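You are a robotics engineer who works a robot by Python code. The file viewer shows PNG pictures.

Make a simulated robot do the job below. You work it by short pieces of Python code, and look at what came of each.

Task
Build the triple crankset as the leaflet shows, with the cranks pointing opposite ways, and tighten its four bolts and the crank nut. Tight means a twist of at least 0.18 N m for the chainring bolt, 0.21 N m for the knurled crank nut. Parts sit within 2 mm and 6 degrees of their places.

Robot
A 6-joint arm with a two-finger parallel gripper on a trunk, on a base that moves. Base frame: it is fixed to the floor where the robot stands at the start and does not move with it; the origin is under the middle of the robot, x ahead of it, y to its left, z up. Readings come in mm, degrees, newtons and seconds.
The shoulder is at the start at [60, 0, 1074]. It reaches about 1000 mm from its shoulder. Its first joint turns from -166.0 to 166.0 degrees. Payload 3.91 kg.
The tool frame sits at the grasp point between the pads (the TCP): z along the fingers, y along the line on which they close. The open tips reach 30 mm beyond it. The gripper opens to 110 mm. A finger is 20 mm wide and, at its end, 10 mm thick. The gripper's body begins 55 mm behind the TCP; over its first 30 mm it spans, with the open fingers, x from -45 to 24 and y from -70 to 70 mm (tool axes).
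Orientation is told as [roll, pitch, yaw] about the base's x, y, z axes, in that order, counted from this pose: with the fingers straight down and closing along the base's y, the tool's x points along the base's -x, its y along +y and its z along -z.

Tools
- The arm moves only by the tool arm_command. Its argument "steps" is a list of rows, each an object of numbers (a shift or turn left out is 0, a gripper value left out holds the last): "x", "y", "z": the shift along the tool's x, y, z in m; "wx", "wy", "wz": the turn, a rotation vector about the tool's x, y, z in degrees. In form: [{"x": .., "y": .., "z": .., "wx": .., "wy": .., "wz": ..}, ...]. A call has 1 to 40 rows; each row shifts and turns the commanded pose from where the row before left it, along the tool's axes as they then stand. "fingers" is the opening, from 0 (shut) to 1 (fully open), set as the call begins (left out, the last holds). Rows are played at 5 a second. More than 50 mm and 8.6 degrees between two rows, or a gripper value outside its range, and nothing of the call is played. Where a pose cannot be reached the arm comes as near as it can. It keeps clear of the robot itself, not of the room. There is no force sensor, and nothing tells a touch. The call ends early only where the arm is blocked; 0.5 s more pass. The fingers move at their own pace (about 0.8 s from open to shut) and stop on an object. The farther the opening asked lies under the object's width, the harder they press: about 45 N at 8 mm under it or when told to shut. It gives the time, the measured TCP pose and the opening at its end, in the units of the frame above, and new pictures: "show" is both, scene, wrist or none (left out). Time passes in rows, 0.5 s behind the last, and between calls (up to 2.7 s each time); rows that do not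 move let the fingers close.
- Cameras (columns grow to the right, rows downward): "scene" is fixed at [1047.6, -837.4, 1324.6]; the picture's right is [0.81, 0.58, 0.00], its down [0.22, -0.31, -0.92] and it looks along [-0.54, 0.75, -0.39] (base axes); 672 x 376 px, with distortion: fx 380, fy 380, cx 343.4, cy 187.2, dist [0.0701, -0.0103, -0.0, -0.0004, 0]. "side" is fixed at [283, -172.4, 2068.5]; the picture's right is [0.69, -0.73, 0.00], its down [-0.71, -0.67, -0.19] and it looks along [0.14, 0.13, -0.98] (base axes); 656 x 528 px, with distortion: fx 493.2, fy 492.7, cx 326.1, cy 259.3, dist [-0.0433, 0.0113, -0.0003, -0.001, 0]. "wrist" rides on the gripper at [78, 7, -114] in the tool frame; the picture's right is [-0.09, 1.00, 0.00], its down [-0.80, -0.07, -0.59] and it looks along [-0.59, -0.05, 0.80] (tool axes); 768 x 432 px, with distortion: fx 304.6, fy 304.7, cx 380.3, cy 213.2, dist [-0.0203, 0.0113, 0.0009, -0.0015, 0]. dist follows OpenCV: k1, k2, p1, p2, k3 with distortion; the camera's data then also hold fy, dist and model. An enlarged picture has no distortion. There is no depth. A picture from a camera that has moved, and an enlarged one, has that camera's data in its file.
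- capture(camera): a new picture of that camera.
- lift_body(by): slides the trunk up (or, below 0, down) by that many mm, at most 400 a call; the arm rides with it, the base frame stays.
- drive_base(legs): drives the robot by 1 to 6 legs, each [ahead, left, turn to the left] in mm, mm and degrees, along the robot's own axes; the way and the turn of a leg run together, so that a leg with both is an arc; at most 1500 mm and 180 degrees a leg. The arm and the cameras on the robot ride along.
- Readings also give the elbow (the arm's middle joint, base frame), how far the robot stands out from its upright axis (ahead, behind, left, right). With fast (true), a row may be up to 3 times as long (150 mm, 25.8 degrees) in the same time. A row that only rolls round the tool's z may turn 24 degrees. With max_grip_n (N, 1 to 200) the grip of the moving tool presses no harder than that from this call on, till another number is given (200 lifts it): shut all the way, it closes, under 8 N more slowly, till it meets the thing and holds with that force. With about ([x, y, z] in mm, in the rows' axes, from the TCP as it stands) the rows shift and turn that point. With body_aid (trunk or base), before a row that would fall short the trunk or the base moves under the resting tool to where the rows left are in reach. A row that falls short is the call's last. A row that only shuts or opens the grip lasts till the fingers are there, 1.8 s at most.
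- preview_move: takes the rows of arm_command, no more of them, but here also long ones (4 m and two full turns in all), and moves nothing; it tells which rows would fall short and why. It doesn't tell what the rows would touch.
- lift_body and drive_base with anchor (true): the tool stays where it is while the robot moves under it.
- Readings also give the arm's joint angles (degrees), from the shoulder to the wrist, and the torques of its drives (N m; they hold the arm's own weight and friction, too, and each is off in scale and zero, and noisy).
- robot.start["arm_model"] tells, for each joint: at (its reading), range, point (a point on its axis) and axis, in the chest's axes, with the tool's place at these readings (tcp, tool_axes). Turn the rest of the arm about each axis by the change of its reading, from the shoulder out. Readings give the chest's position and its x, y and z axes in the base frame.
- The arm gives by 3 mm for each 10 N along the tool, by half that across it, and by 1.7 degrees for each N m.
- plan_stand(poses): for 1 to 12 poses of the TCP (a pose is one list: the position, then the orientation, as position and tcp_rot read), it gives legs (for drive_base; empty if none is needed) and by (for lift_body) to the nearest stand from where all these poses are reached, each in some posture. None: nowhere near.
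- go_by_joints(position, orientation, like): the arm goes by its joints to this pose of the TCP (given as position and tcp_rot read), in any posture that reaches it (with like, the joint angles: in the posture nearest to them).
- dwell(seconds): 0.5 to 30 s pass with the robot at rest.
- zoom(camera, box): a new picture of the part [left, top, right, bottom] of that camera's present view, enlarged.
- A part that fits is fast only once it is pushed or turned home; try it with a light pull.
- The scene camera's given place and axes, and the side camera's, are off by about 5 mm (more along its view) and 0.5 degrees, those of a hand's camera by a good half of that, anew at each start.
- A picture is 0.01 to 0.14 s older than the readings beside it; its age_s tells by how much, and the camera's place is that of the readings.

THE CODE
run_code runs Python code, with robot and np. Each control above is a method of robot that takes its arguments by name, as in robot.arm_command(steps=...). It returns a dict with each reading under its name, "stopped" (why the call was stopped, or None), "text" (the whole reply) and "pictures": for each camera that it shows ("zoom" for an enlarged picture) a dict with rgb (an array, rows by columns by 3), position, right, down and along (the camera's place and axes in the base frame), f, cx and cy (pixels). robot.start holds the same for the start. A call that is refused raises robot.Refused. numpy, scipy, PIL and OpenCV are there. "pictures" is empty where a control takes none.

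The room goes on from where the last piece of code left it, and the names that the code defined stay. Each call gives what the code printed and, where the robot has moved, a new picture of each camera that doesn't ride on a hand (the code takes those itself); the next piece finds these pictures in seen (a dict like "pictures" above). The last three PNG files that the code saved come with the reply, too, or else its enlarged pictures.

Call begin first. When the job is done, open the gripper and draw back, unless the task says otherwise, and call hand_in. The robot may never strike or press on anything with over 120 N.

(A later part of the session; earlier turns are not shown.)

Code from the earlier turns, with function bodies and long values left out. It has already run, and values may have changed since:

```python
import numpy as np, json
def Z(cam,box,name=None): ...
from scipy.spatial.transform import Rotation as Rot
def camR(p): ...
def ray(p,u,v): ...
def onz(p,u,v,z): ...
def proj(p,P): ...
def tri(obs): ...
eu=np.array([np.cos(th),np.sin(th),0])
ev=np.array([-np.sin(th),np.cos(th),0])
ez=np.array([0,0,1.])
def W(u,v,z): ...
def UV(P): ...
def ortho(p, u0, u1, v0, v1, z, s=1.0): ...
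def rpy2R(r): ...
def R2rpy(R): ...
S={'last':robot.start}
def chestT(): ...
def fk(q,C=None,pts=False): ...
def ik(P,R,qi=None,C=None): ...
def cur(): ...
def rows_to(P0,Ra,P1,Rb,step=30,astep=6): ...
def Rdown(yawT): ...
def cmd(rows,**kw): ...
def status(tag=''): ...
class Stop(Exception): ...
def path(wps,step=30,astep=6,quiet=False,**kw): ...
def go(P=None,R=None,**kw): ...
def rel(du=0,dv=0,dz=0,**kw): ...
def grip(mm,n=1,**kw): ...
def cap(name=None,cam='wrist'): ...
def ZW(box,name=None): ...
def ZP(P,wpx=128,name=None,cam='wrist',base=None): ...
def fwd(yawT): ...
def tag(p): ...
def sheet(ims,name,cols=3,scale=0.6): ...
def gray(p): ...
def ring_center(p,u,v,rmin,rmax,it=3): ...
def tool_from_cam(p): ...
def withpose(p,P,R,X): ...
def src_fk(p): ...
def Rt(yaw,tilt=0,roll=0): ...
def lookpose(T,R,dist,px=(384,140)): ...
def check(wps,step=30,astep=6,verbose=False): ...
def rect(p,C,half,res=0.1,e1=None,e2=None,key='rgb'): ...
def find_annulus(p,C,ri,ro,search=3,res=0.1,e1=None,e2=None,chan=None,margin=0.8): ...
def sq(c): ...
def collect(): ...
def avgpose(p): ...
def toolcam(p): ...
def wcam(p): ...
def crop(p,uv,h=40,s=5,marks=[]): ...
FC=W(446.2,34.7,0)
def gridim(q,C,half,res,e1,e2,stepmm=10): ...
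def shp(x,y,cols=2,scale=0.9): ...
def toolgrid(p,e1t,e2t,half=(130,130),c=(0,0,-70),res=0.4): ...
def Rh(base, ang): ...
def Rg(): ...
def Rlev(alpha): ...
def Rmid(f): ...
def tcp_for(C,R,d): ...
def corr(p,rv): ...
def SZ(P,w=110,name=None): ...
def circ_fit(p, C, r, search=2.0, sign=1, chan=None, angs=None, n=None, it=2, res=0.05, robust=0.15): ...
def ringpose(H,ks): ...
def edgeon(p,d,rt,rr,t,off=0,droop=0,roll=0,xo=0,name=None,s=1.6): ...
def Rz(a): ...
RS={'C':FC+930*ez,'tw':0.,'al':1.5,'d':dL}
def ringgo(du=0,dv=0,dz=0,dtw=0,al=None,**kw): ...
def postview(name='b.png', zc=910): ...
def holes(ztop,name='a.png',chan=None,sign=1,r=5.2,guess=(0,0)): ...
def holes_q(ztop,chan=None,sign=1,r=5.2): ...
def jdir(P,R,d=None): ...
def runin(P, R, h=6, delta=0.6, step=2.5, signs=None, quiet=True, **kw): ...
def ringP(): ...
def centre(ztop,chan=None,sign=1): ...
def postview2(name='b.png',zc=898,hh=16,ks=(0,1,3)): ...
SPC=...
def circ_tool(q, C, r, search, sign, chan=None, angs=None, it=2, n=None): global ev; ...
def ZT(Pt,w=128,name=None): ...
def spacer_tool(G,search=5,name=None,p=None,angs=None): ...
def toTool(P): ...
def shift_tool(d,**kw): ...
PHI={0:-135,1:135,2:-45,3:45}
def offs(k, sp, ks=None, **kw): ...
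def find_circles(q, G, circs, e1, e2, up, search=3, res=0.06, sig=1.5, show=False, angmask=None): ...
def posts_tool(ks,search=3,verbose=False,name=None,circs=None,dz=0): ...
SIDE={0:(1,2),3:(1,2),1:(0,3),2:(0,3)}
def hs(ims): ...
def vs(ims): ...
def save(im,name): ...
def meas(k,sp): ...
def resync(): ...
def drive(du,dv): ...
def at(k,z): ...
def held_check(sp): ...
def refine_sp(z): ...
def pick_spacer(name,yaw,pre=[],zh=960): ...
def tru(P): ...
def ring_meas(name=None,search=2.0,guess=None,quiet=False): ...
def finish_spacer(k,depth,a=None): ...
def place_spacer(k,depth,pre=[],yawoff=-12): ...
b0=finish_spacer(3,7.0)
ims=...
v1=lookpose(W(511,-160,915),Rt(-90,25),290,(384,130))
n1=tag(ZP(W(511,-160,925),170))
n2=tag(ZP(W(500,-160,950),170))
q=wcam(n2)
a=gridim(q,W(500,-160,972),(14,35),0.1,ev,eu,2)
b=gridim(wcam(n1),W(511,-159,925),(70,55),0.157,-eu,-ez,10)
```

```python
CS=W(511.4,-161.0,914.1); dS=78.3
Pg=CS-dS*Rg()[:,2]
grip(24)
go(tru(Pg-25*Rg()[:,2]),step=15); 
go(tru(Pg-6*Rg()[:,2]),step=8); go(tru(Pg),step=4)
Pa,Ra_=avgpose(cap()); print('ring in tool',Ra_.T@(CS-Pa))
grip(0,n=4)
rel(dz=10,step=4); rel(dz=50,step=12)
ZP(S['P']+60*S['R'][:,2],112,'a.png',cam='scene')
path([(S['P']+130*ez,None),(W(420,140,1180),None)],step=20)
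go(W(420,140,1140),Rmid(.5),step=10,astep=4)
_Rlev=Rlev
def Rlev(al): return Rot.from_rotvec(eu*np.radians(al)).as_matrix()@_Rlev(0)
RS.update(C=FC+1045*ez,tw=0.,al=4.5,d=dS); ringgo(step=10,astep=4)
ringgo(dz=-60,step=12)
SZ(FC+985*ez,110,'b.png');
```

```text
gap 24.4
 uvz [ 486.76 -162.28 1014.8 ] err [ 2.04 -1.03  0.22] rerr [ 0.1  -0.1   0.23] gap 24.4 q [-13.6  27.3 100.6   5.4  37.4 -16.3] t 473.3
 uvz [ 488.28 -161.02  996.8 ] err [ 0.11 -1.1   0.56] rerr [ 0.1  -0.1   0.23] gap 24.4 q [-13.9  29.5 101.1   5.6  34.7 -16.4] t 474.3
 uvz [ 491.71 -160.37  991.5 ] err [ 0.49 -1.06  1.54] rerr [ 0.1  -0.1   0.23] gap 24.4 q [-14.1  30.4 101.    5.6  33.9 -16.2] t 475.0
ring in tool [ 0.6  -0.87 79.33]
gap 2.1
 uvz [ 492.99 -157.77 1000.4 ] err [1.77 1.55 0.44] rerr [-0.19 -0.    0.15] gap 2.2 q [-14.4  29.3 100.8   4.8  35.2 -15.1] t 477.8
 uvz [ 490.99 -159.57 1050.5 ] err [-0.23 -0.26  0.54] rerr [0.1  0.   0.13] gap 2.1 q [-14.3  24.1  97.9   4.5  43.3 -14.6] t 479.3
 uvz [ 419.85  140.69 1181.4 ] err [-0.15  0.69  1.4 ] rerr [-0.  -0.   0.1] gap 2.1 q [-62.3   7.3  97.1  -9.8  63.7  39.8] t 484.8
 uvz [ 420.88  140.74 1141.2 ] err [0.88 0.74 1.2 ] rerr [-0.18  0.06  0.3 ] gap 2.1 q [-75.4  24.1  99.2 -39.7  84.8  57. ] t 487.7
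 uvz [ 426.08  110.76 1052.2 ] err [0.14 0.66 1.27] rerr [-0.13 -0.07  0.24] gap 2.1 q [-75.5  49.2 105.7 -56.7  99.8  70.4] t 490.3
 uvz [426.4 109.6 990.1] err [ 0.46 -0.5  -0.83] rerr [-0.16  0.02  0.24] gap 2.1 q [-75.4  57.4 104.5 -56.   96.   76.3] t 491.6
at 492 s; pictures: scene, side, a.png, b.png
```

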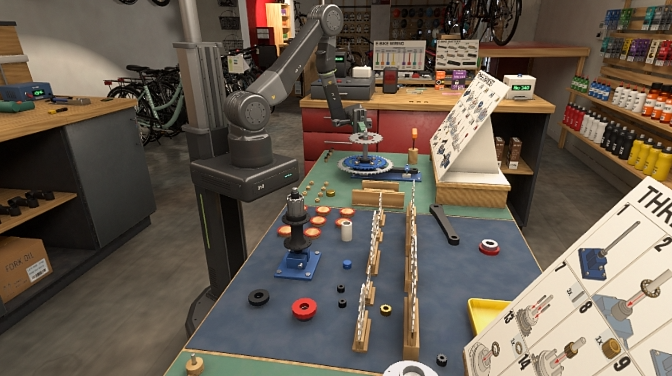

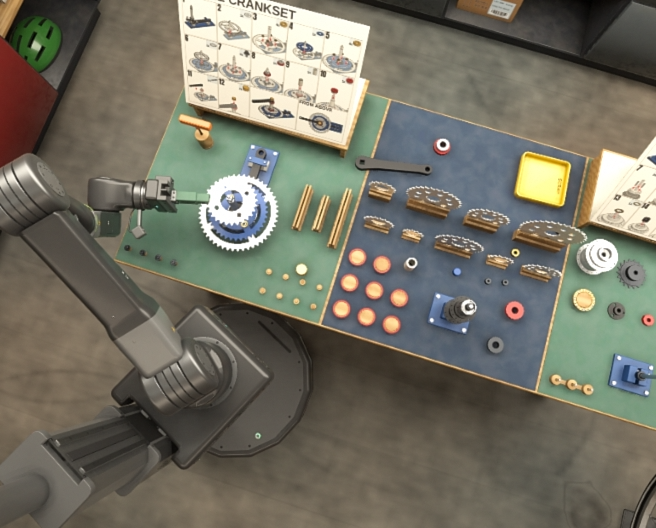

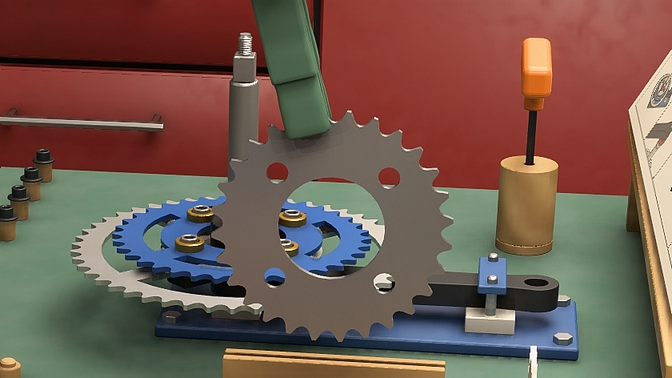

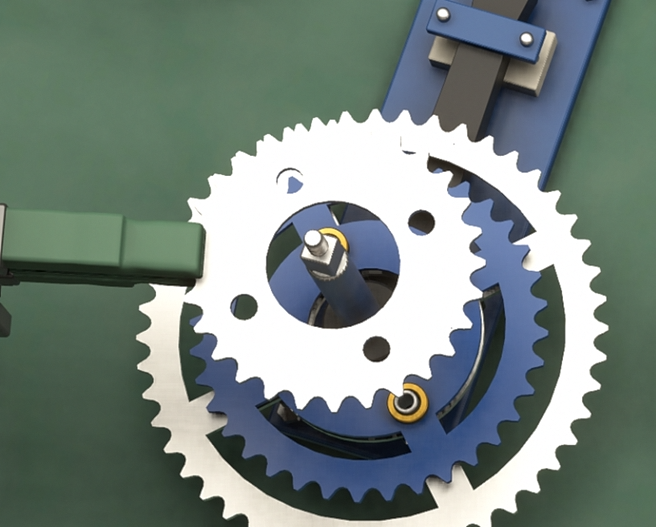

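```python
RS['d']=79.3
ringgo(dz=918-RS['C'][2],step=12)
o,tw,g=ring_meas('a.png',search=3)
pe=tag(ZW([280,30,480,142])); pe3=tag(ZW([280,110,480,222]))
save(vs([edgeon(pe,79.3,58.5,52.5,3.0,s=1.1),edgeon(pe3,79.3,58.5,52.5,3.0,s=1.1)]),'b.png')
```

```text
uvz [426.33 112.87 924.8 ] err [0.66 1.81 0.79] rerr [-0.13 -0.07  0.24] gap 2.1 q [-75.6  66.2 101.7 -55.4  92.6  81.3] t 493.2
0 [ 0.31  0.56 10.93] 5.52 0.046
1 [ 0.1   0.38 15.02] 5.51 0.047
2 [ 0.25  0.77 10.99] 5.45 0.052
centre [0.2  0.61] r 26.1 holes [0.18 0.61] tw 0.26 0.11 under far/near 7.89 12.03 tq [-22.91, -0.77, 0.97]
at 493 s; pictures: scene, side, a.png, b.png
```

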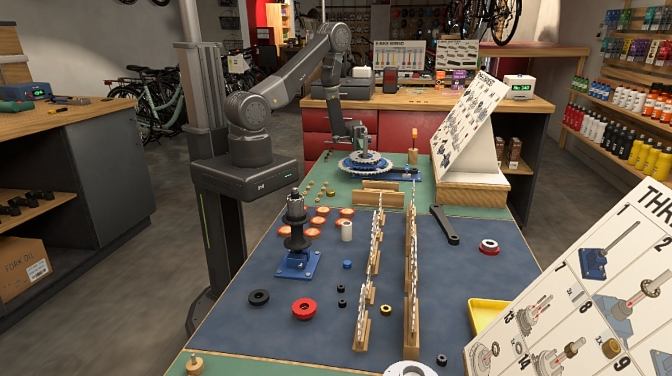

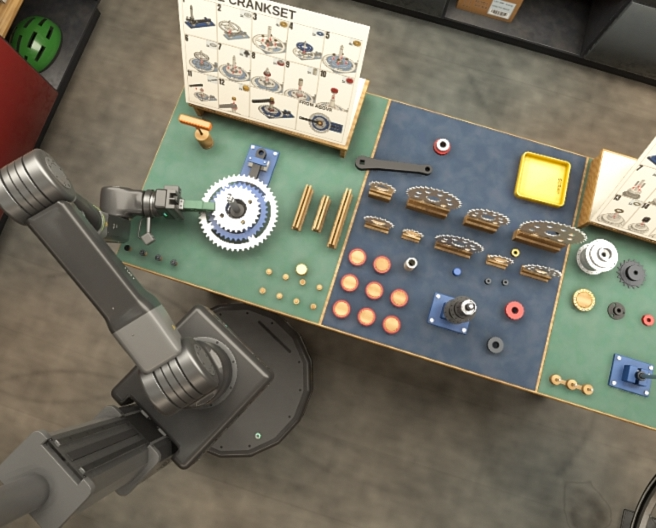

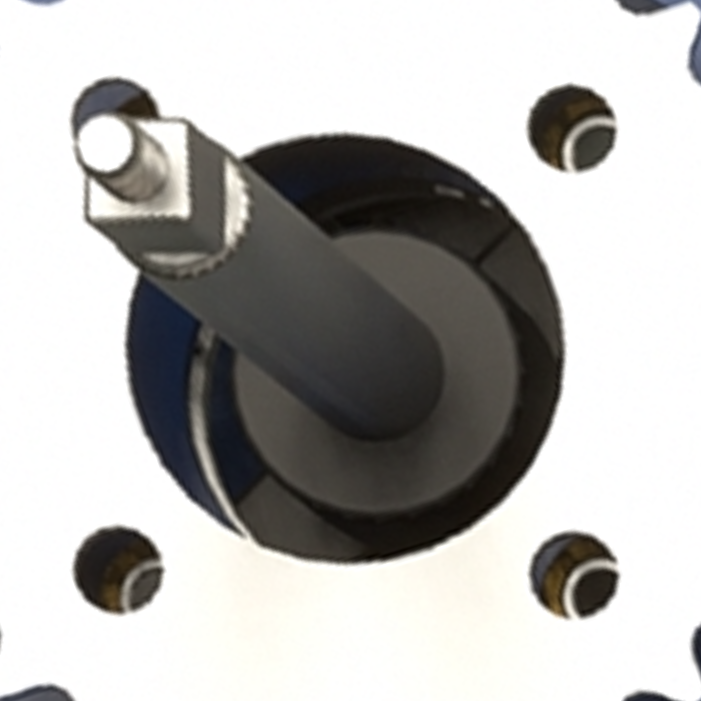

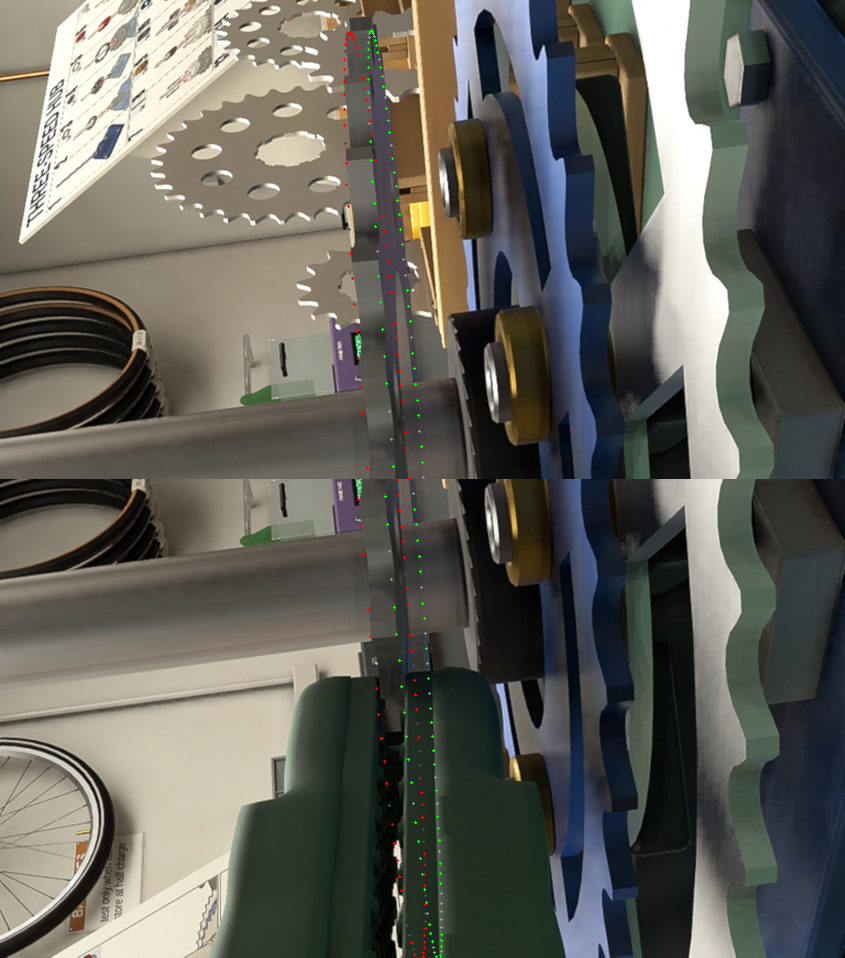

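```python
ringgo(-0.2,-0.5,-6,-0.2,step=3)
for it in range(5):
    o,tw,g=ring_meas(quiet=True)
    if np.linalg.norm(o)<0.35 and abs(tw)<0.35: break
    ringgo(-o[0]*0.6,-o[1]*0.6,0,-tw*0.5,quiet=True)
ring_meas('a.png'); postview()
ZP(FC+905*ez,112,'c.png',cam='scene');
```

```text
uvz [427.  113.1 917.9] err [ 1.26  2.46 -0.11] rerr [-0.04 -0.05 -0.16] gap 2.1 q [-75.5  67.2 101.  -54.9  92.5  81.5] t 494.1
centre [-0.19  0.56] r 26.08 holes [-0.19  0.64] tw -0.23 0.14 under far/near 1.29 5.52 tq [-22.51, -1.04, 1.08]
centre [-0.22  0.52] r 26.08 holes [-0.22  0.61] tw -0.19 0.14 under far/near 1.37 5.59 tq [-22.85, -0.82, 1.03]
centre [-0.5  -1.12] r 26.06 holes [-0.49 -1.09] tw -0.25 0.09 under far/near 2.58 6.77 tq [-22.82, -0.75, 0.97]
centre [ 0.53 -0.17] r 26.09 holes [ 0.54 -0.15] tw 0.31 0.1 under far/near 2.28 6.17 tq [-22.24, -0.67, 0.97]
centre [ 0.47 -0.25] r 26.07 holes [ 0.5 -0.2] tw 0.3 0.12 under far/near 2.11 6.1 tq [-22.49, -0.95, 1.06]
0 [ 0.   -0.24  5.02] 5.31 0.118
1 [-0.14 -0.61  9.3 ] 5.51 0.048
2 [-0.22 -0.43  5.28] 5.42 0.126
centre [-0.23 -0.58] r 26.07 holes [-0.12 -0.43] tw 0.02 0.19 under far/near 2.04 6.63 tq [-22.81, -0.99, 1.09]
at 496 s; pictures: scene, side, a.png, b.png, c.png
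```

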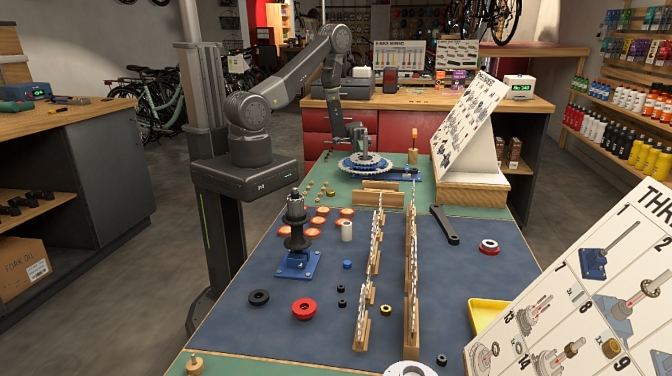

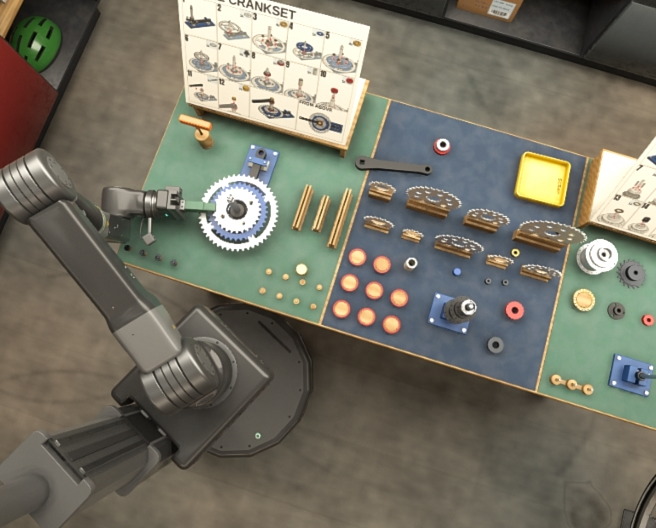

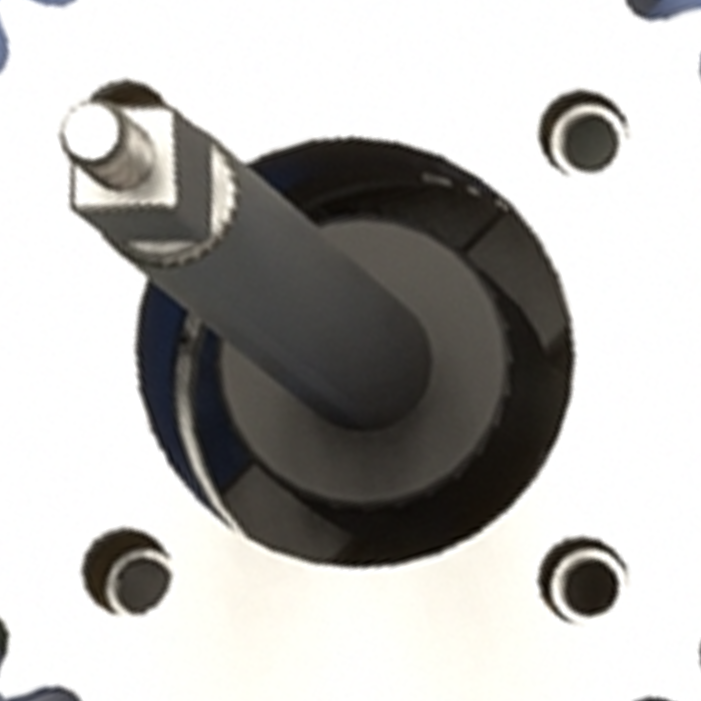

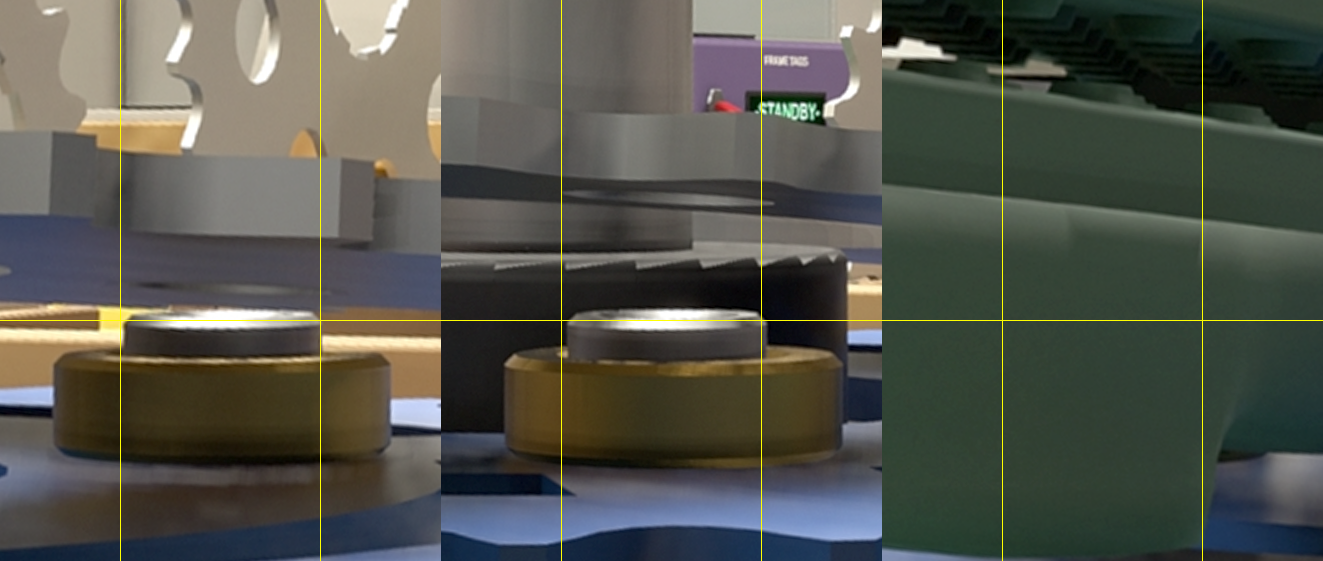

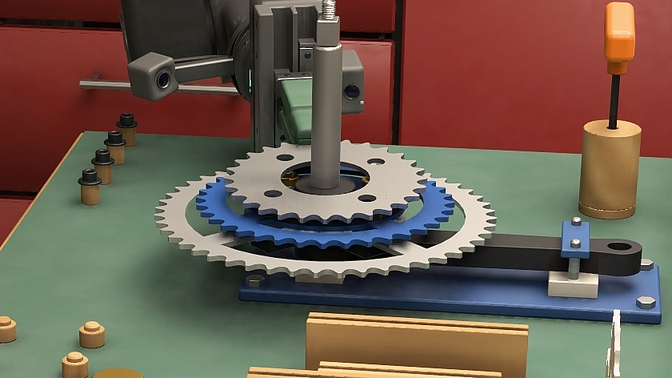

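```python
ringgo(0.05,0.15,-3.0,0,step=0.8)
ring_meas('a.png'); postview(); ZT([0,8,20],200,'c.png');
```

```text
uvz [426.8  110.19 916.3 ] err [ 1.1  -0.86  1.29] rerr [-0.06 -0.36  0.01] gap 2.1 q [-75.5  67.7 101.  -55.1  92.3  82.2] t 496.9
0 [-0.59 -0.11  1.71] 5.52 0.044
1 [-0.51 -0.16  5.86] 5.42 0.054
2 [-0.69 -0.21  2.01] 5.55 0.05
centre [-0.64 -0.23] r 26.07 holes [-0.58 -0.18] tw -0.11 0.06 under far/near -1.28 3.19 tq [-22.03, -0.73, 0.84]
at 497 s; pictures: scene, side, a.png, b.png, c.png
```

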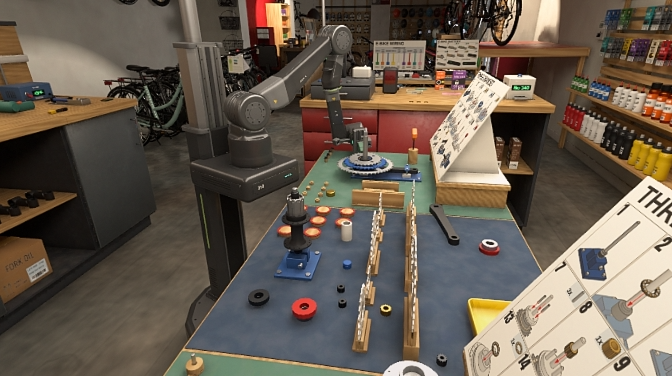

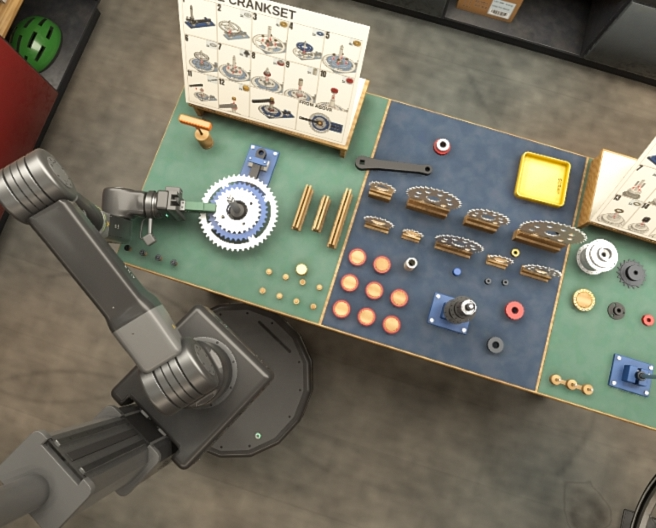

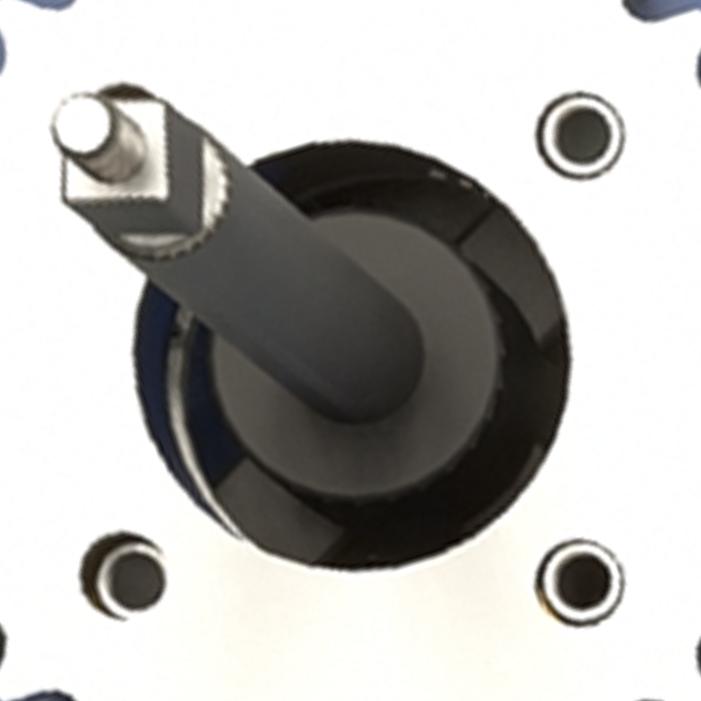

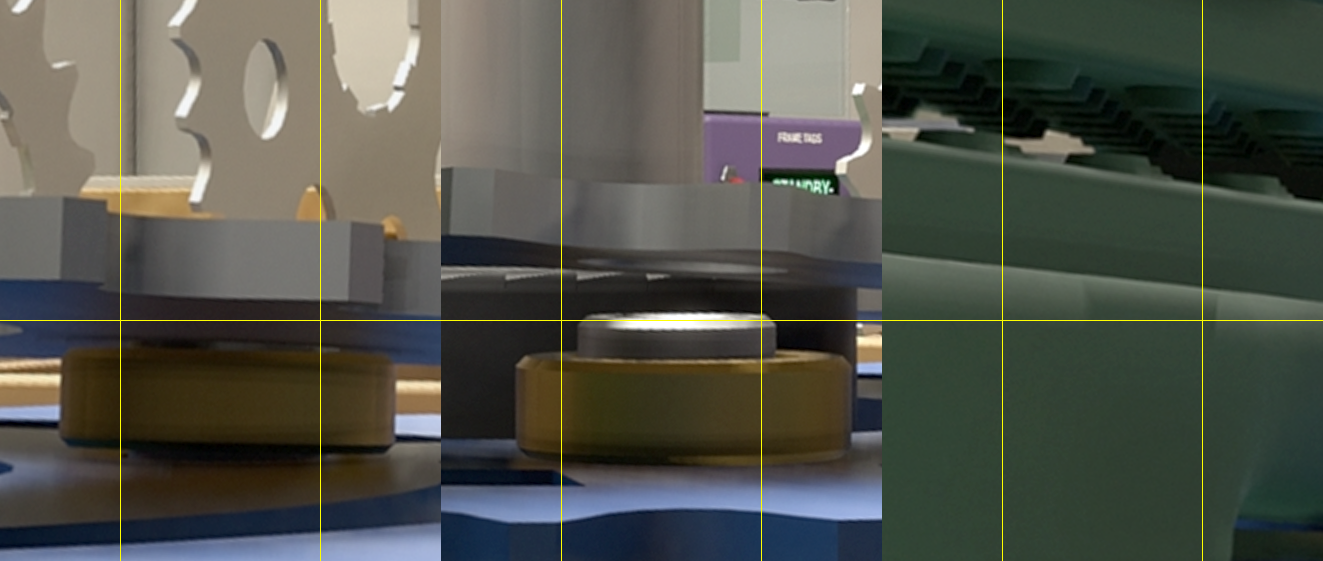

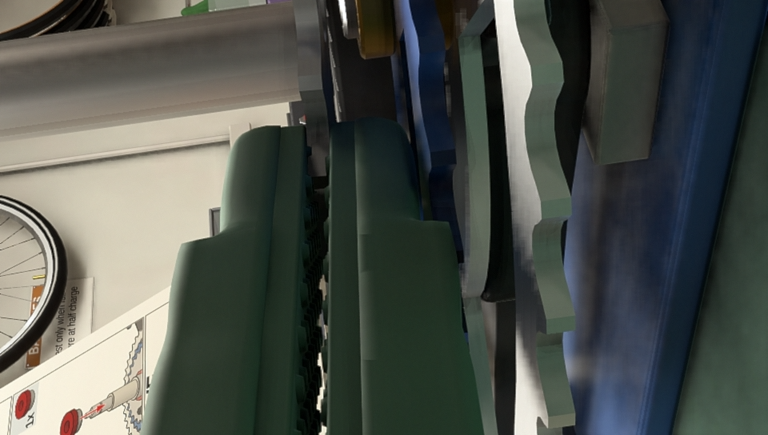

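```python
ringgo(0.2,0,0.6,0,al=5.7,step=0.5,astep=0.4)
grip(5.8); ring_meas(quiet=True); postview('a.png')
shift_tool([0,0,-6],step=1.5); postview('b.png')
shift_tool([0,0,-10],step=1.5); postview('c.png')
```

```text
uvz [425.8  112.46 918.2 ] err [-0.1   1.56  0.99] rerr [-0.05 -0.25  0.14] gap 2.1 q [-75.6  66.8 101.4 -55.   91.4  82.1] t 498.3
gap 5.8
centre [0.29 0.06] r 26.01 holes [0.35 0.17] tw 0.36 0.21 under far/near -2.69 2.87 tq [-22.77, -0.72, 0.84]
 uvz [425.46 117.2  916.9 ] err [ 1.09  0.52 -0.88] rerr [-0.14 -0.27  0.14] gap 5.8 q [-76.2  66.8 100.8 -54.3  91.8  81.7] t 500.3
 uvz [421.5  126.83 919.  ] err [-0.3   0.54  0.26] rerr [-0.26 -0.2  -0.07] gap 5.8 q [-77.3  66.8  99.8 -53.3  92.5  81.1] t 501.9
at 502 s; pictures: scene, side, a.png, b.png, c.png
```

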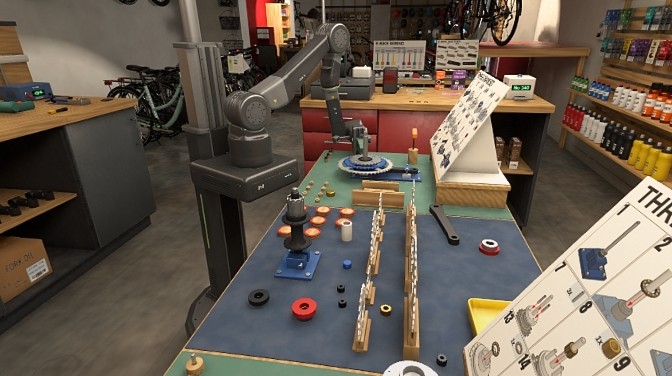

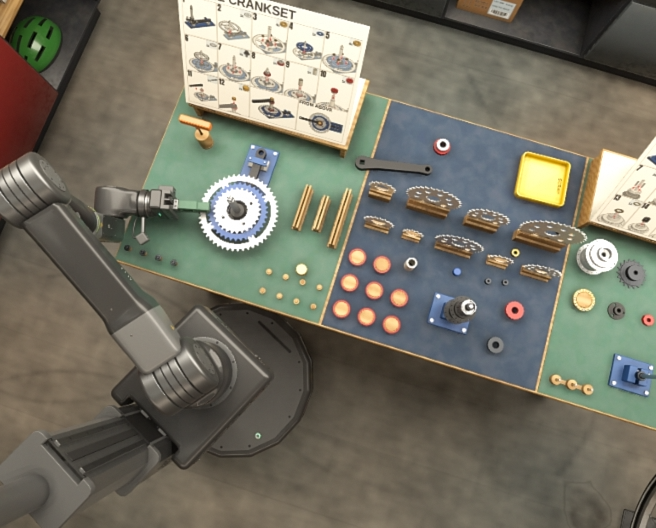

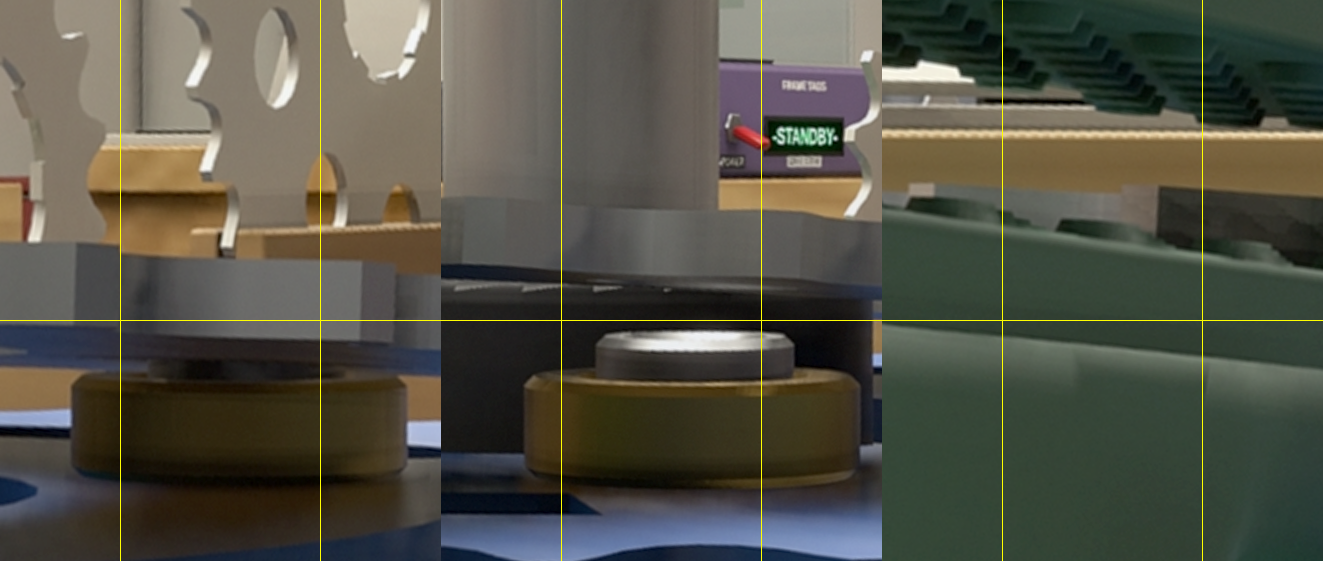

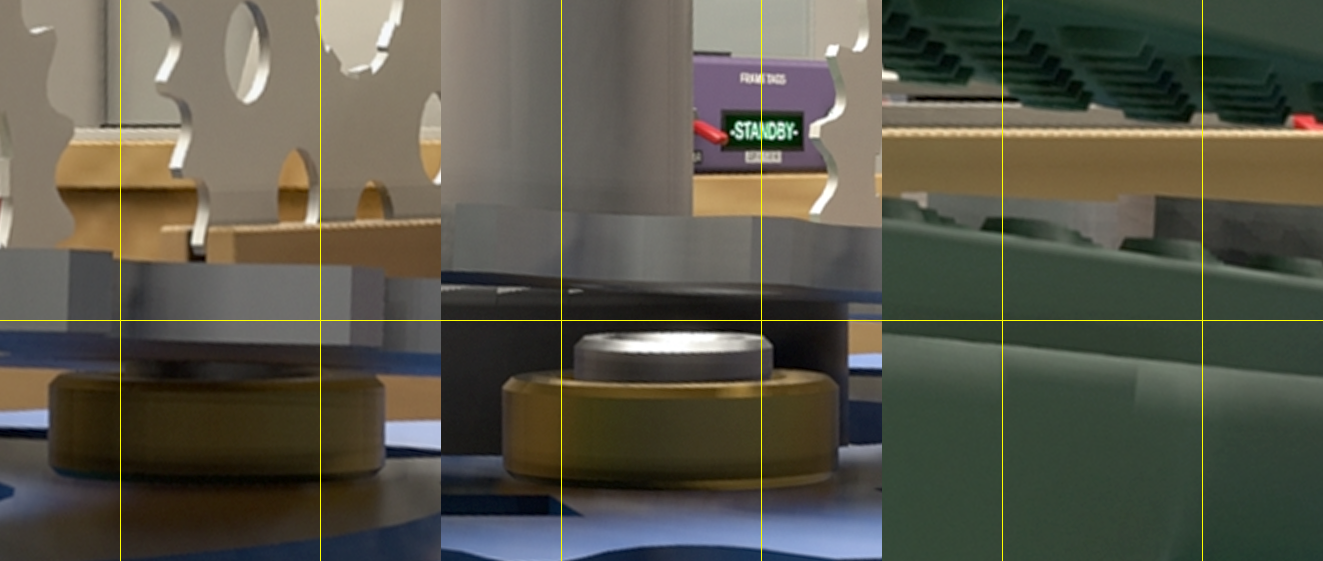

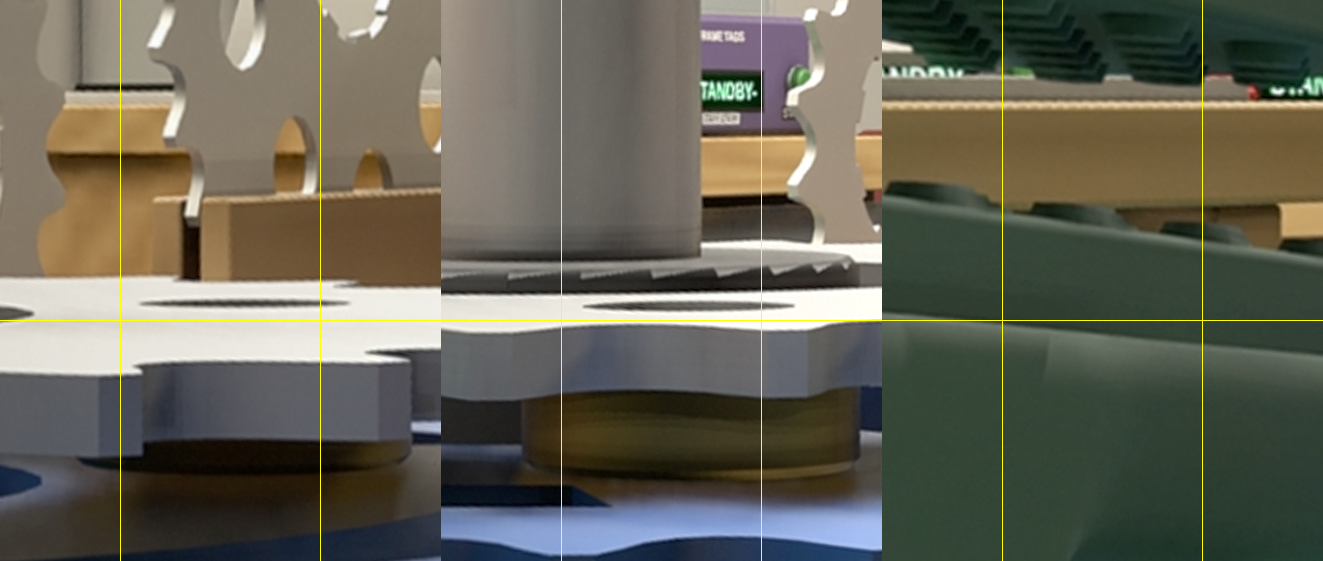

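```python
go(S['P']-25*S['R'][:,2]+6*ez,step=8)
path([(S['P']+60*ez,None),(W(400,170,1090),Rmid(0.5)),(W(400,35,1090),Rt(0))],step=20,astep=6)
p=tag(ZP(FC+908*ez,200,'a.png'))
grip(50)
vb=lookpose(W(282,220,865),Rt(180-45,25),230,(384,140)); print(UV(vb[0]))
check([(W(350,150,1060),Rt(70)),vb])
```

```text
uvz [416.12 150.55 926.  ] err [ 0.71  0.21 -1.14] rerr [-0.05 -0.25  0.04] gap 5.8 q [-79.9  66.3  97.6 -50.9  94.8  79.2] t 503.2
 uvz [ 401.79   34.45 1090.9 ] err [ 1.79 -0.55  0.9 ] rerr [-0.1 -0.4  0.1] gap 5.8 q [-44.4  12.9 104.3  -0.2  62.5  18.6] t 507.3
gap 50.1
[319.92 184.57 948.66]
ok  [ 350.  150. 1060.] q [-66.  14. 109.  -0.  57. -30.] maxstep 6 wrist [ 350.  150. 1265.] elb [  98.   23. 1504.]
ok  [319.92 184.57 948.66] q [ -58.   32.  108.   32.   51. -126.] maxstep 15 wrist [ 381.  123. 1134.] elb [ 212.   83. 1465.]
at 508 s; pictures: scene, side, a.png
```

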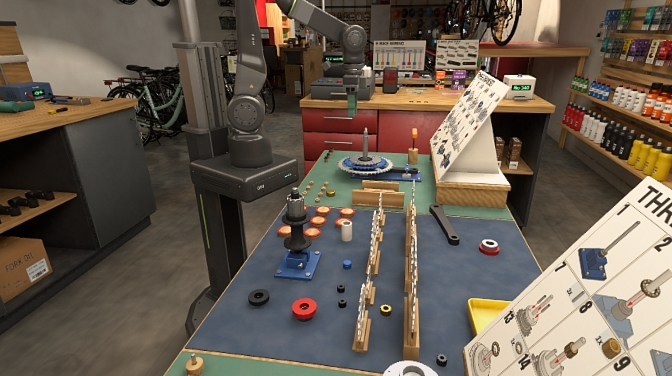

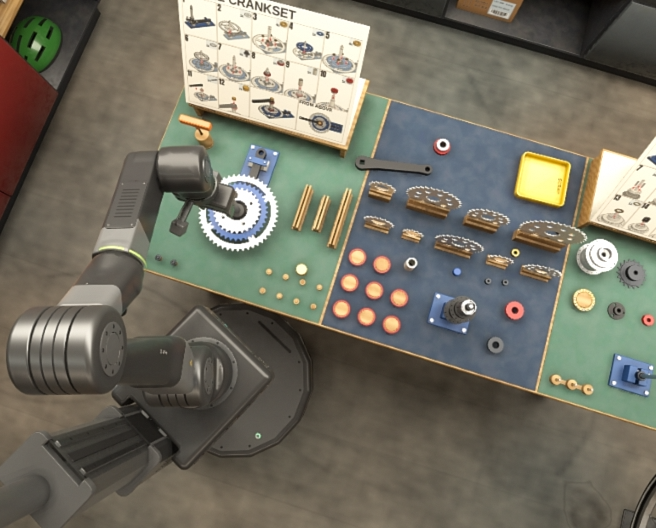

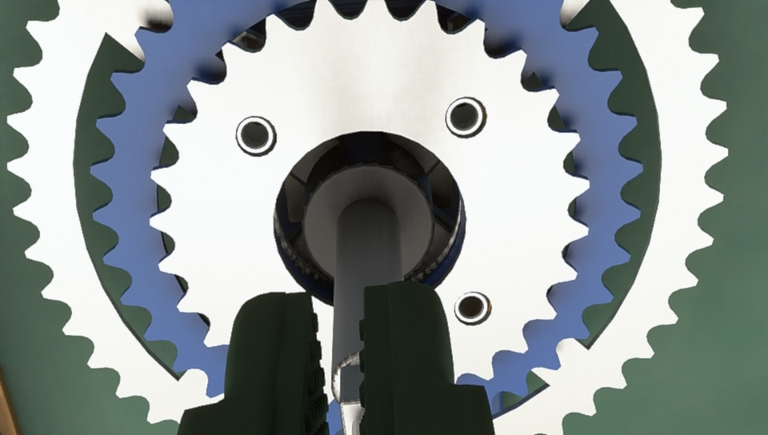

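```python
vb=lookpose(W(282,220,868),Rt(-30,25),230,(384,140)); 
vk=lookpose(W(607,195,935),Rt(-10,40),300,(384,130))
check([(W(330,220,1060),Rt(-15)),vb,(W(300,220,1000),Rt(0)),(W(450,200,1060),Rt(-10,20)),vk])
path([(W(330,220,1060),Rt(-15)),vb]); k1=tag(ZP(W(282,220,868),256)); k1b=tag(ZP(W(282,198,868),128,'a.png'))
go(W(300,220,960),Rt(0)); k2=tag(ZP(W(282,220,868),256)); k2b=tag(ZP(W(282,198,868),128,'b.png'))
path([(W(450,200,1060),Rt(-10,20)),vk]); k3=tag(ZP(W(607,195,935),300,'c.png'))
```

```text
ok  [ 330.  220. 1060.] q [-76.  17. 105.  -0.  58.  66.] maxstep 12 wrist [ 330.  220. 1265.] elb [ 104.   47. 1500.]
ok  [236.2  244.41 951.66] q [-105.   31.  125.  -38.   40.  143.] maxstep 28 wrist [ 161.  288. 1137.] elb [  86.  160. 1469.]
ok  [ 300.  220. 1000.] q [-80.  22. 113.  -0.  46.  55.] maxstep 24 wrist [ 300.  220. 1205.] elb [ 118.   77. 1493.]
ok  [ 450.  200. 1060.] q [-69.  23. 104. -24.  43.  69.] maxstep 8 wrist [ 381.  212. 1253.] elb [ 142.   69. 1490.]
ok  [ 479.04  216.66 1042.36] q [-69.  28. 114. -72.  33. 115.] maxstep 19 wrist [ 349.  240. 1199.] elb [ 169.   96. 1477.]
 uvz [236.69 242.29 952.6 ] err [ 0.49 -2.12  0.94] rerr [-0.  -0.   0.4] gap 50.1 q [-104.8   30.4  125.4  -39.1   39.4  142.5] t 511.4
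 uvz [301.14 220.61 958.6 ] err [ 1.14  0.61 -1.4 ] rerr [0.2 0.1 0.2] gap 50.1 q [-79.8  27.2 114.8   0.3  37.8  53.4] t 513.2
 uvz [ 479.2   217.81 1042.8 ] err [0.16 1.15 0.44] rerr [-0.32 -0.05 -0.06] gap 50.1 q [-69.4  28.2 113.8 -71.8  33.2 114.5] t 516.0
at 516 s; pictures: scene, side, a.png, b.png, c.png
```

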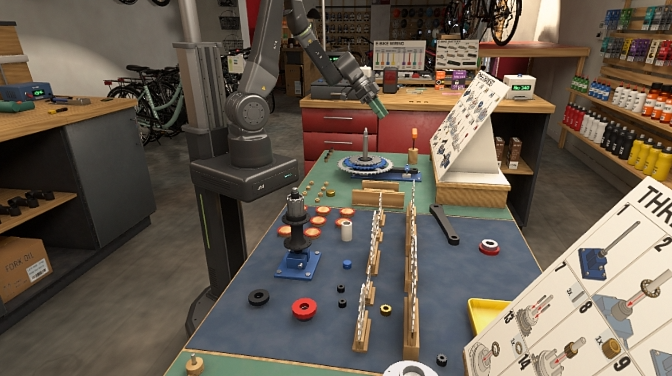

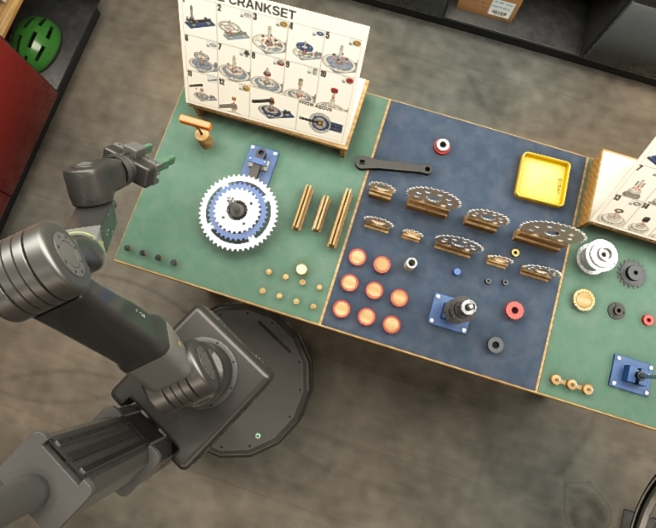

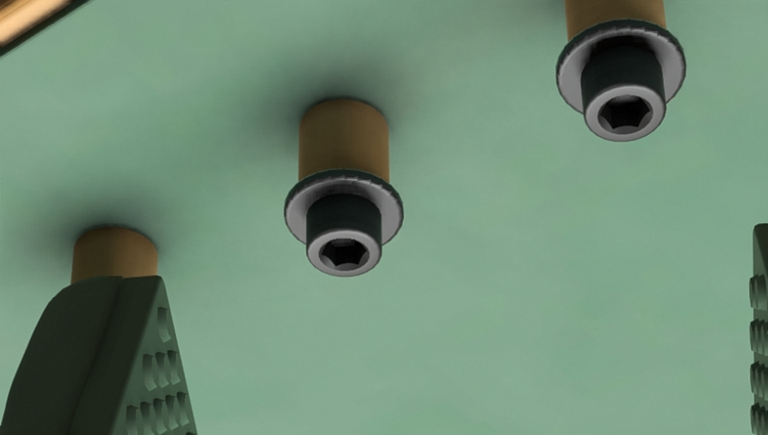

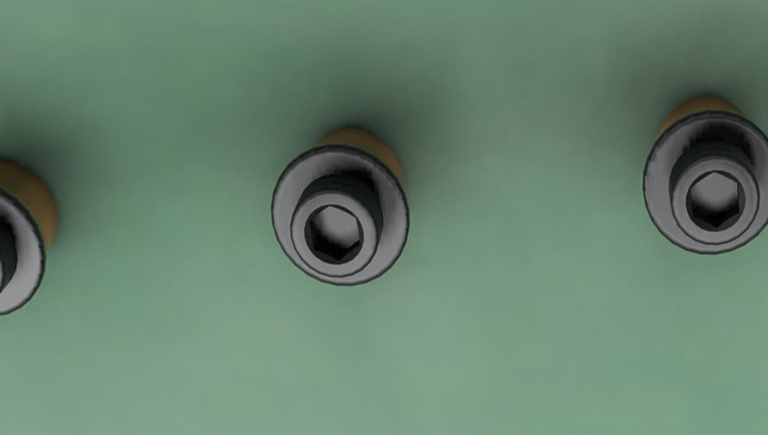

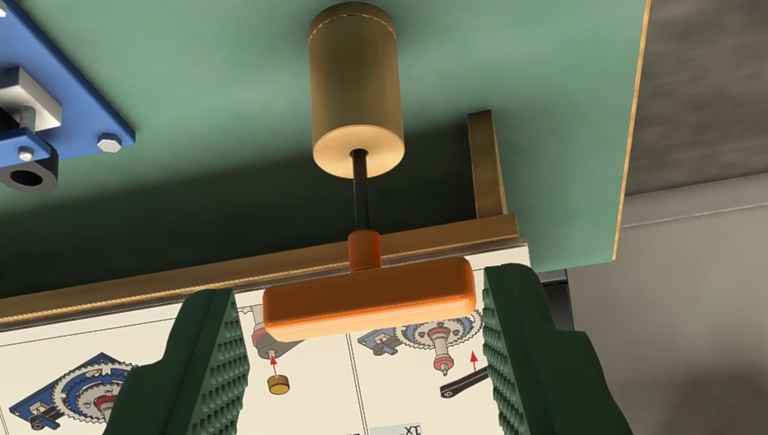

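```python
P,e=tri([(wcam(k1b),344.5,253),(wcam(k2b),334,234)]); print('head top',UV(P),e); BH=P
q=wcam(k1b); d=P-q['position']; d[2]=0; d/=np.linalg.norm(d); e1=np.cross(d,ez)
a=gridim(q,P-10*ez,(12,18),0.06,e1,-ez,2); b=gridim(wcam(k2b),P,(12,18),0.06,-ev,-eu,2)
save((255*(hs([a,b])/255.)**0.6).astype(np.uint8),'a.png')
sk=SZ(W(608,195,930),110); ck=ZP(W(608,195,920),112,cam='scene')
save(hs([sk['rgb'],ck['rgb']]),'b.png')
k4=tag(ZP(W(607,195,950),160,'c.png'))
```

```text
head top [280.74 196.62 872.59] [0.13, 0.13]
at 516 s; pictures: a.png, b.png, c.png
```

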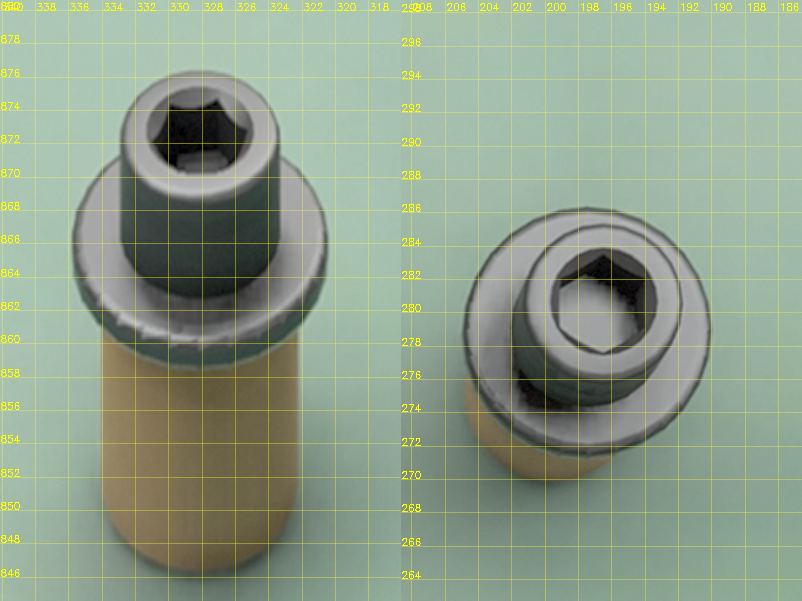

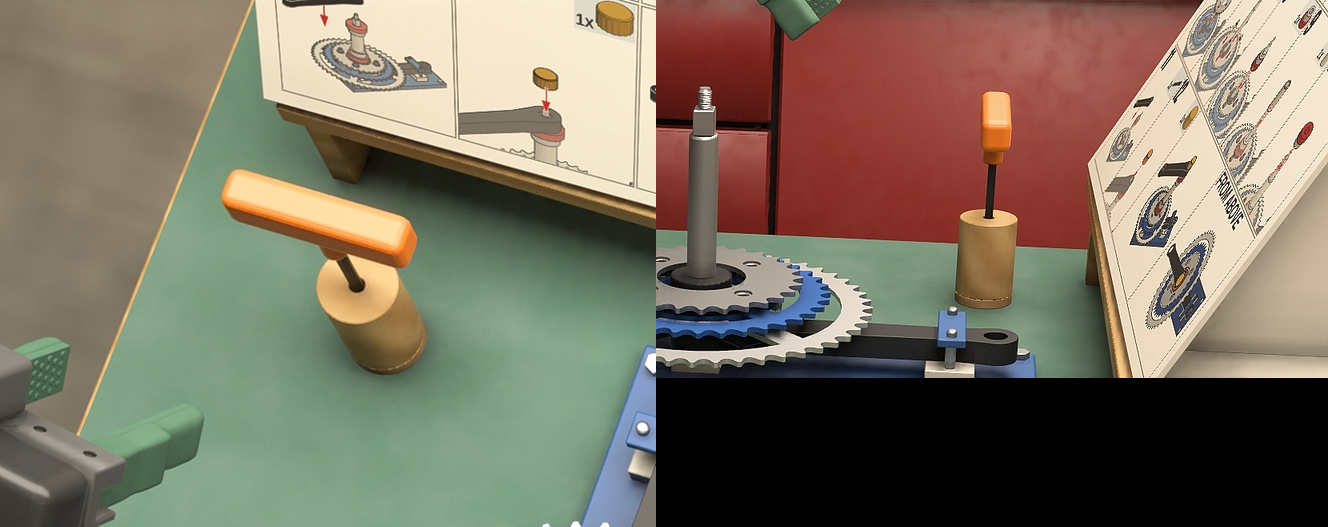

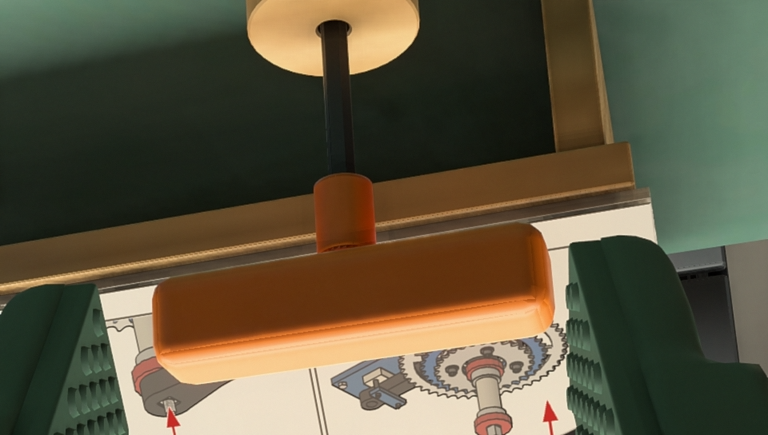

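```python
P,e=tri([(wcam(k4),334,28),(sk,358,286)]); print('holder top',UV(P),e); KH=P
a=gridim(wcam(k3),W(UV(P)[0],UV(P)[1],925),(55,85),0.2,-ev,-ez,10)
ckc=ck
b=gridim(sk,W(UV(P)[0],UV(P)[1],985),(55,85),0.2,-ev,-eu,10)
save(hs([a,b]),'a.png')
```

```text
holder top [611.52 189.94 903.07] [0.28, 0.28]
at 516 s; pictures: a.png
```

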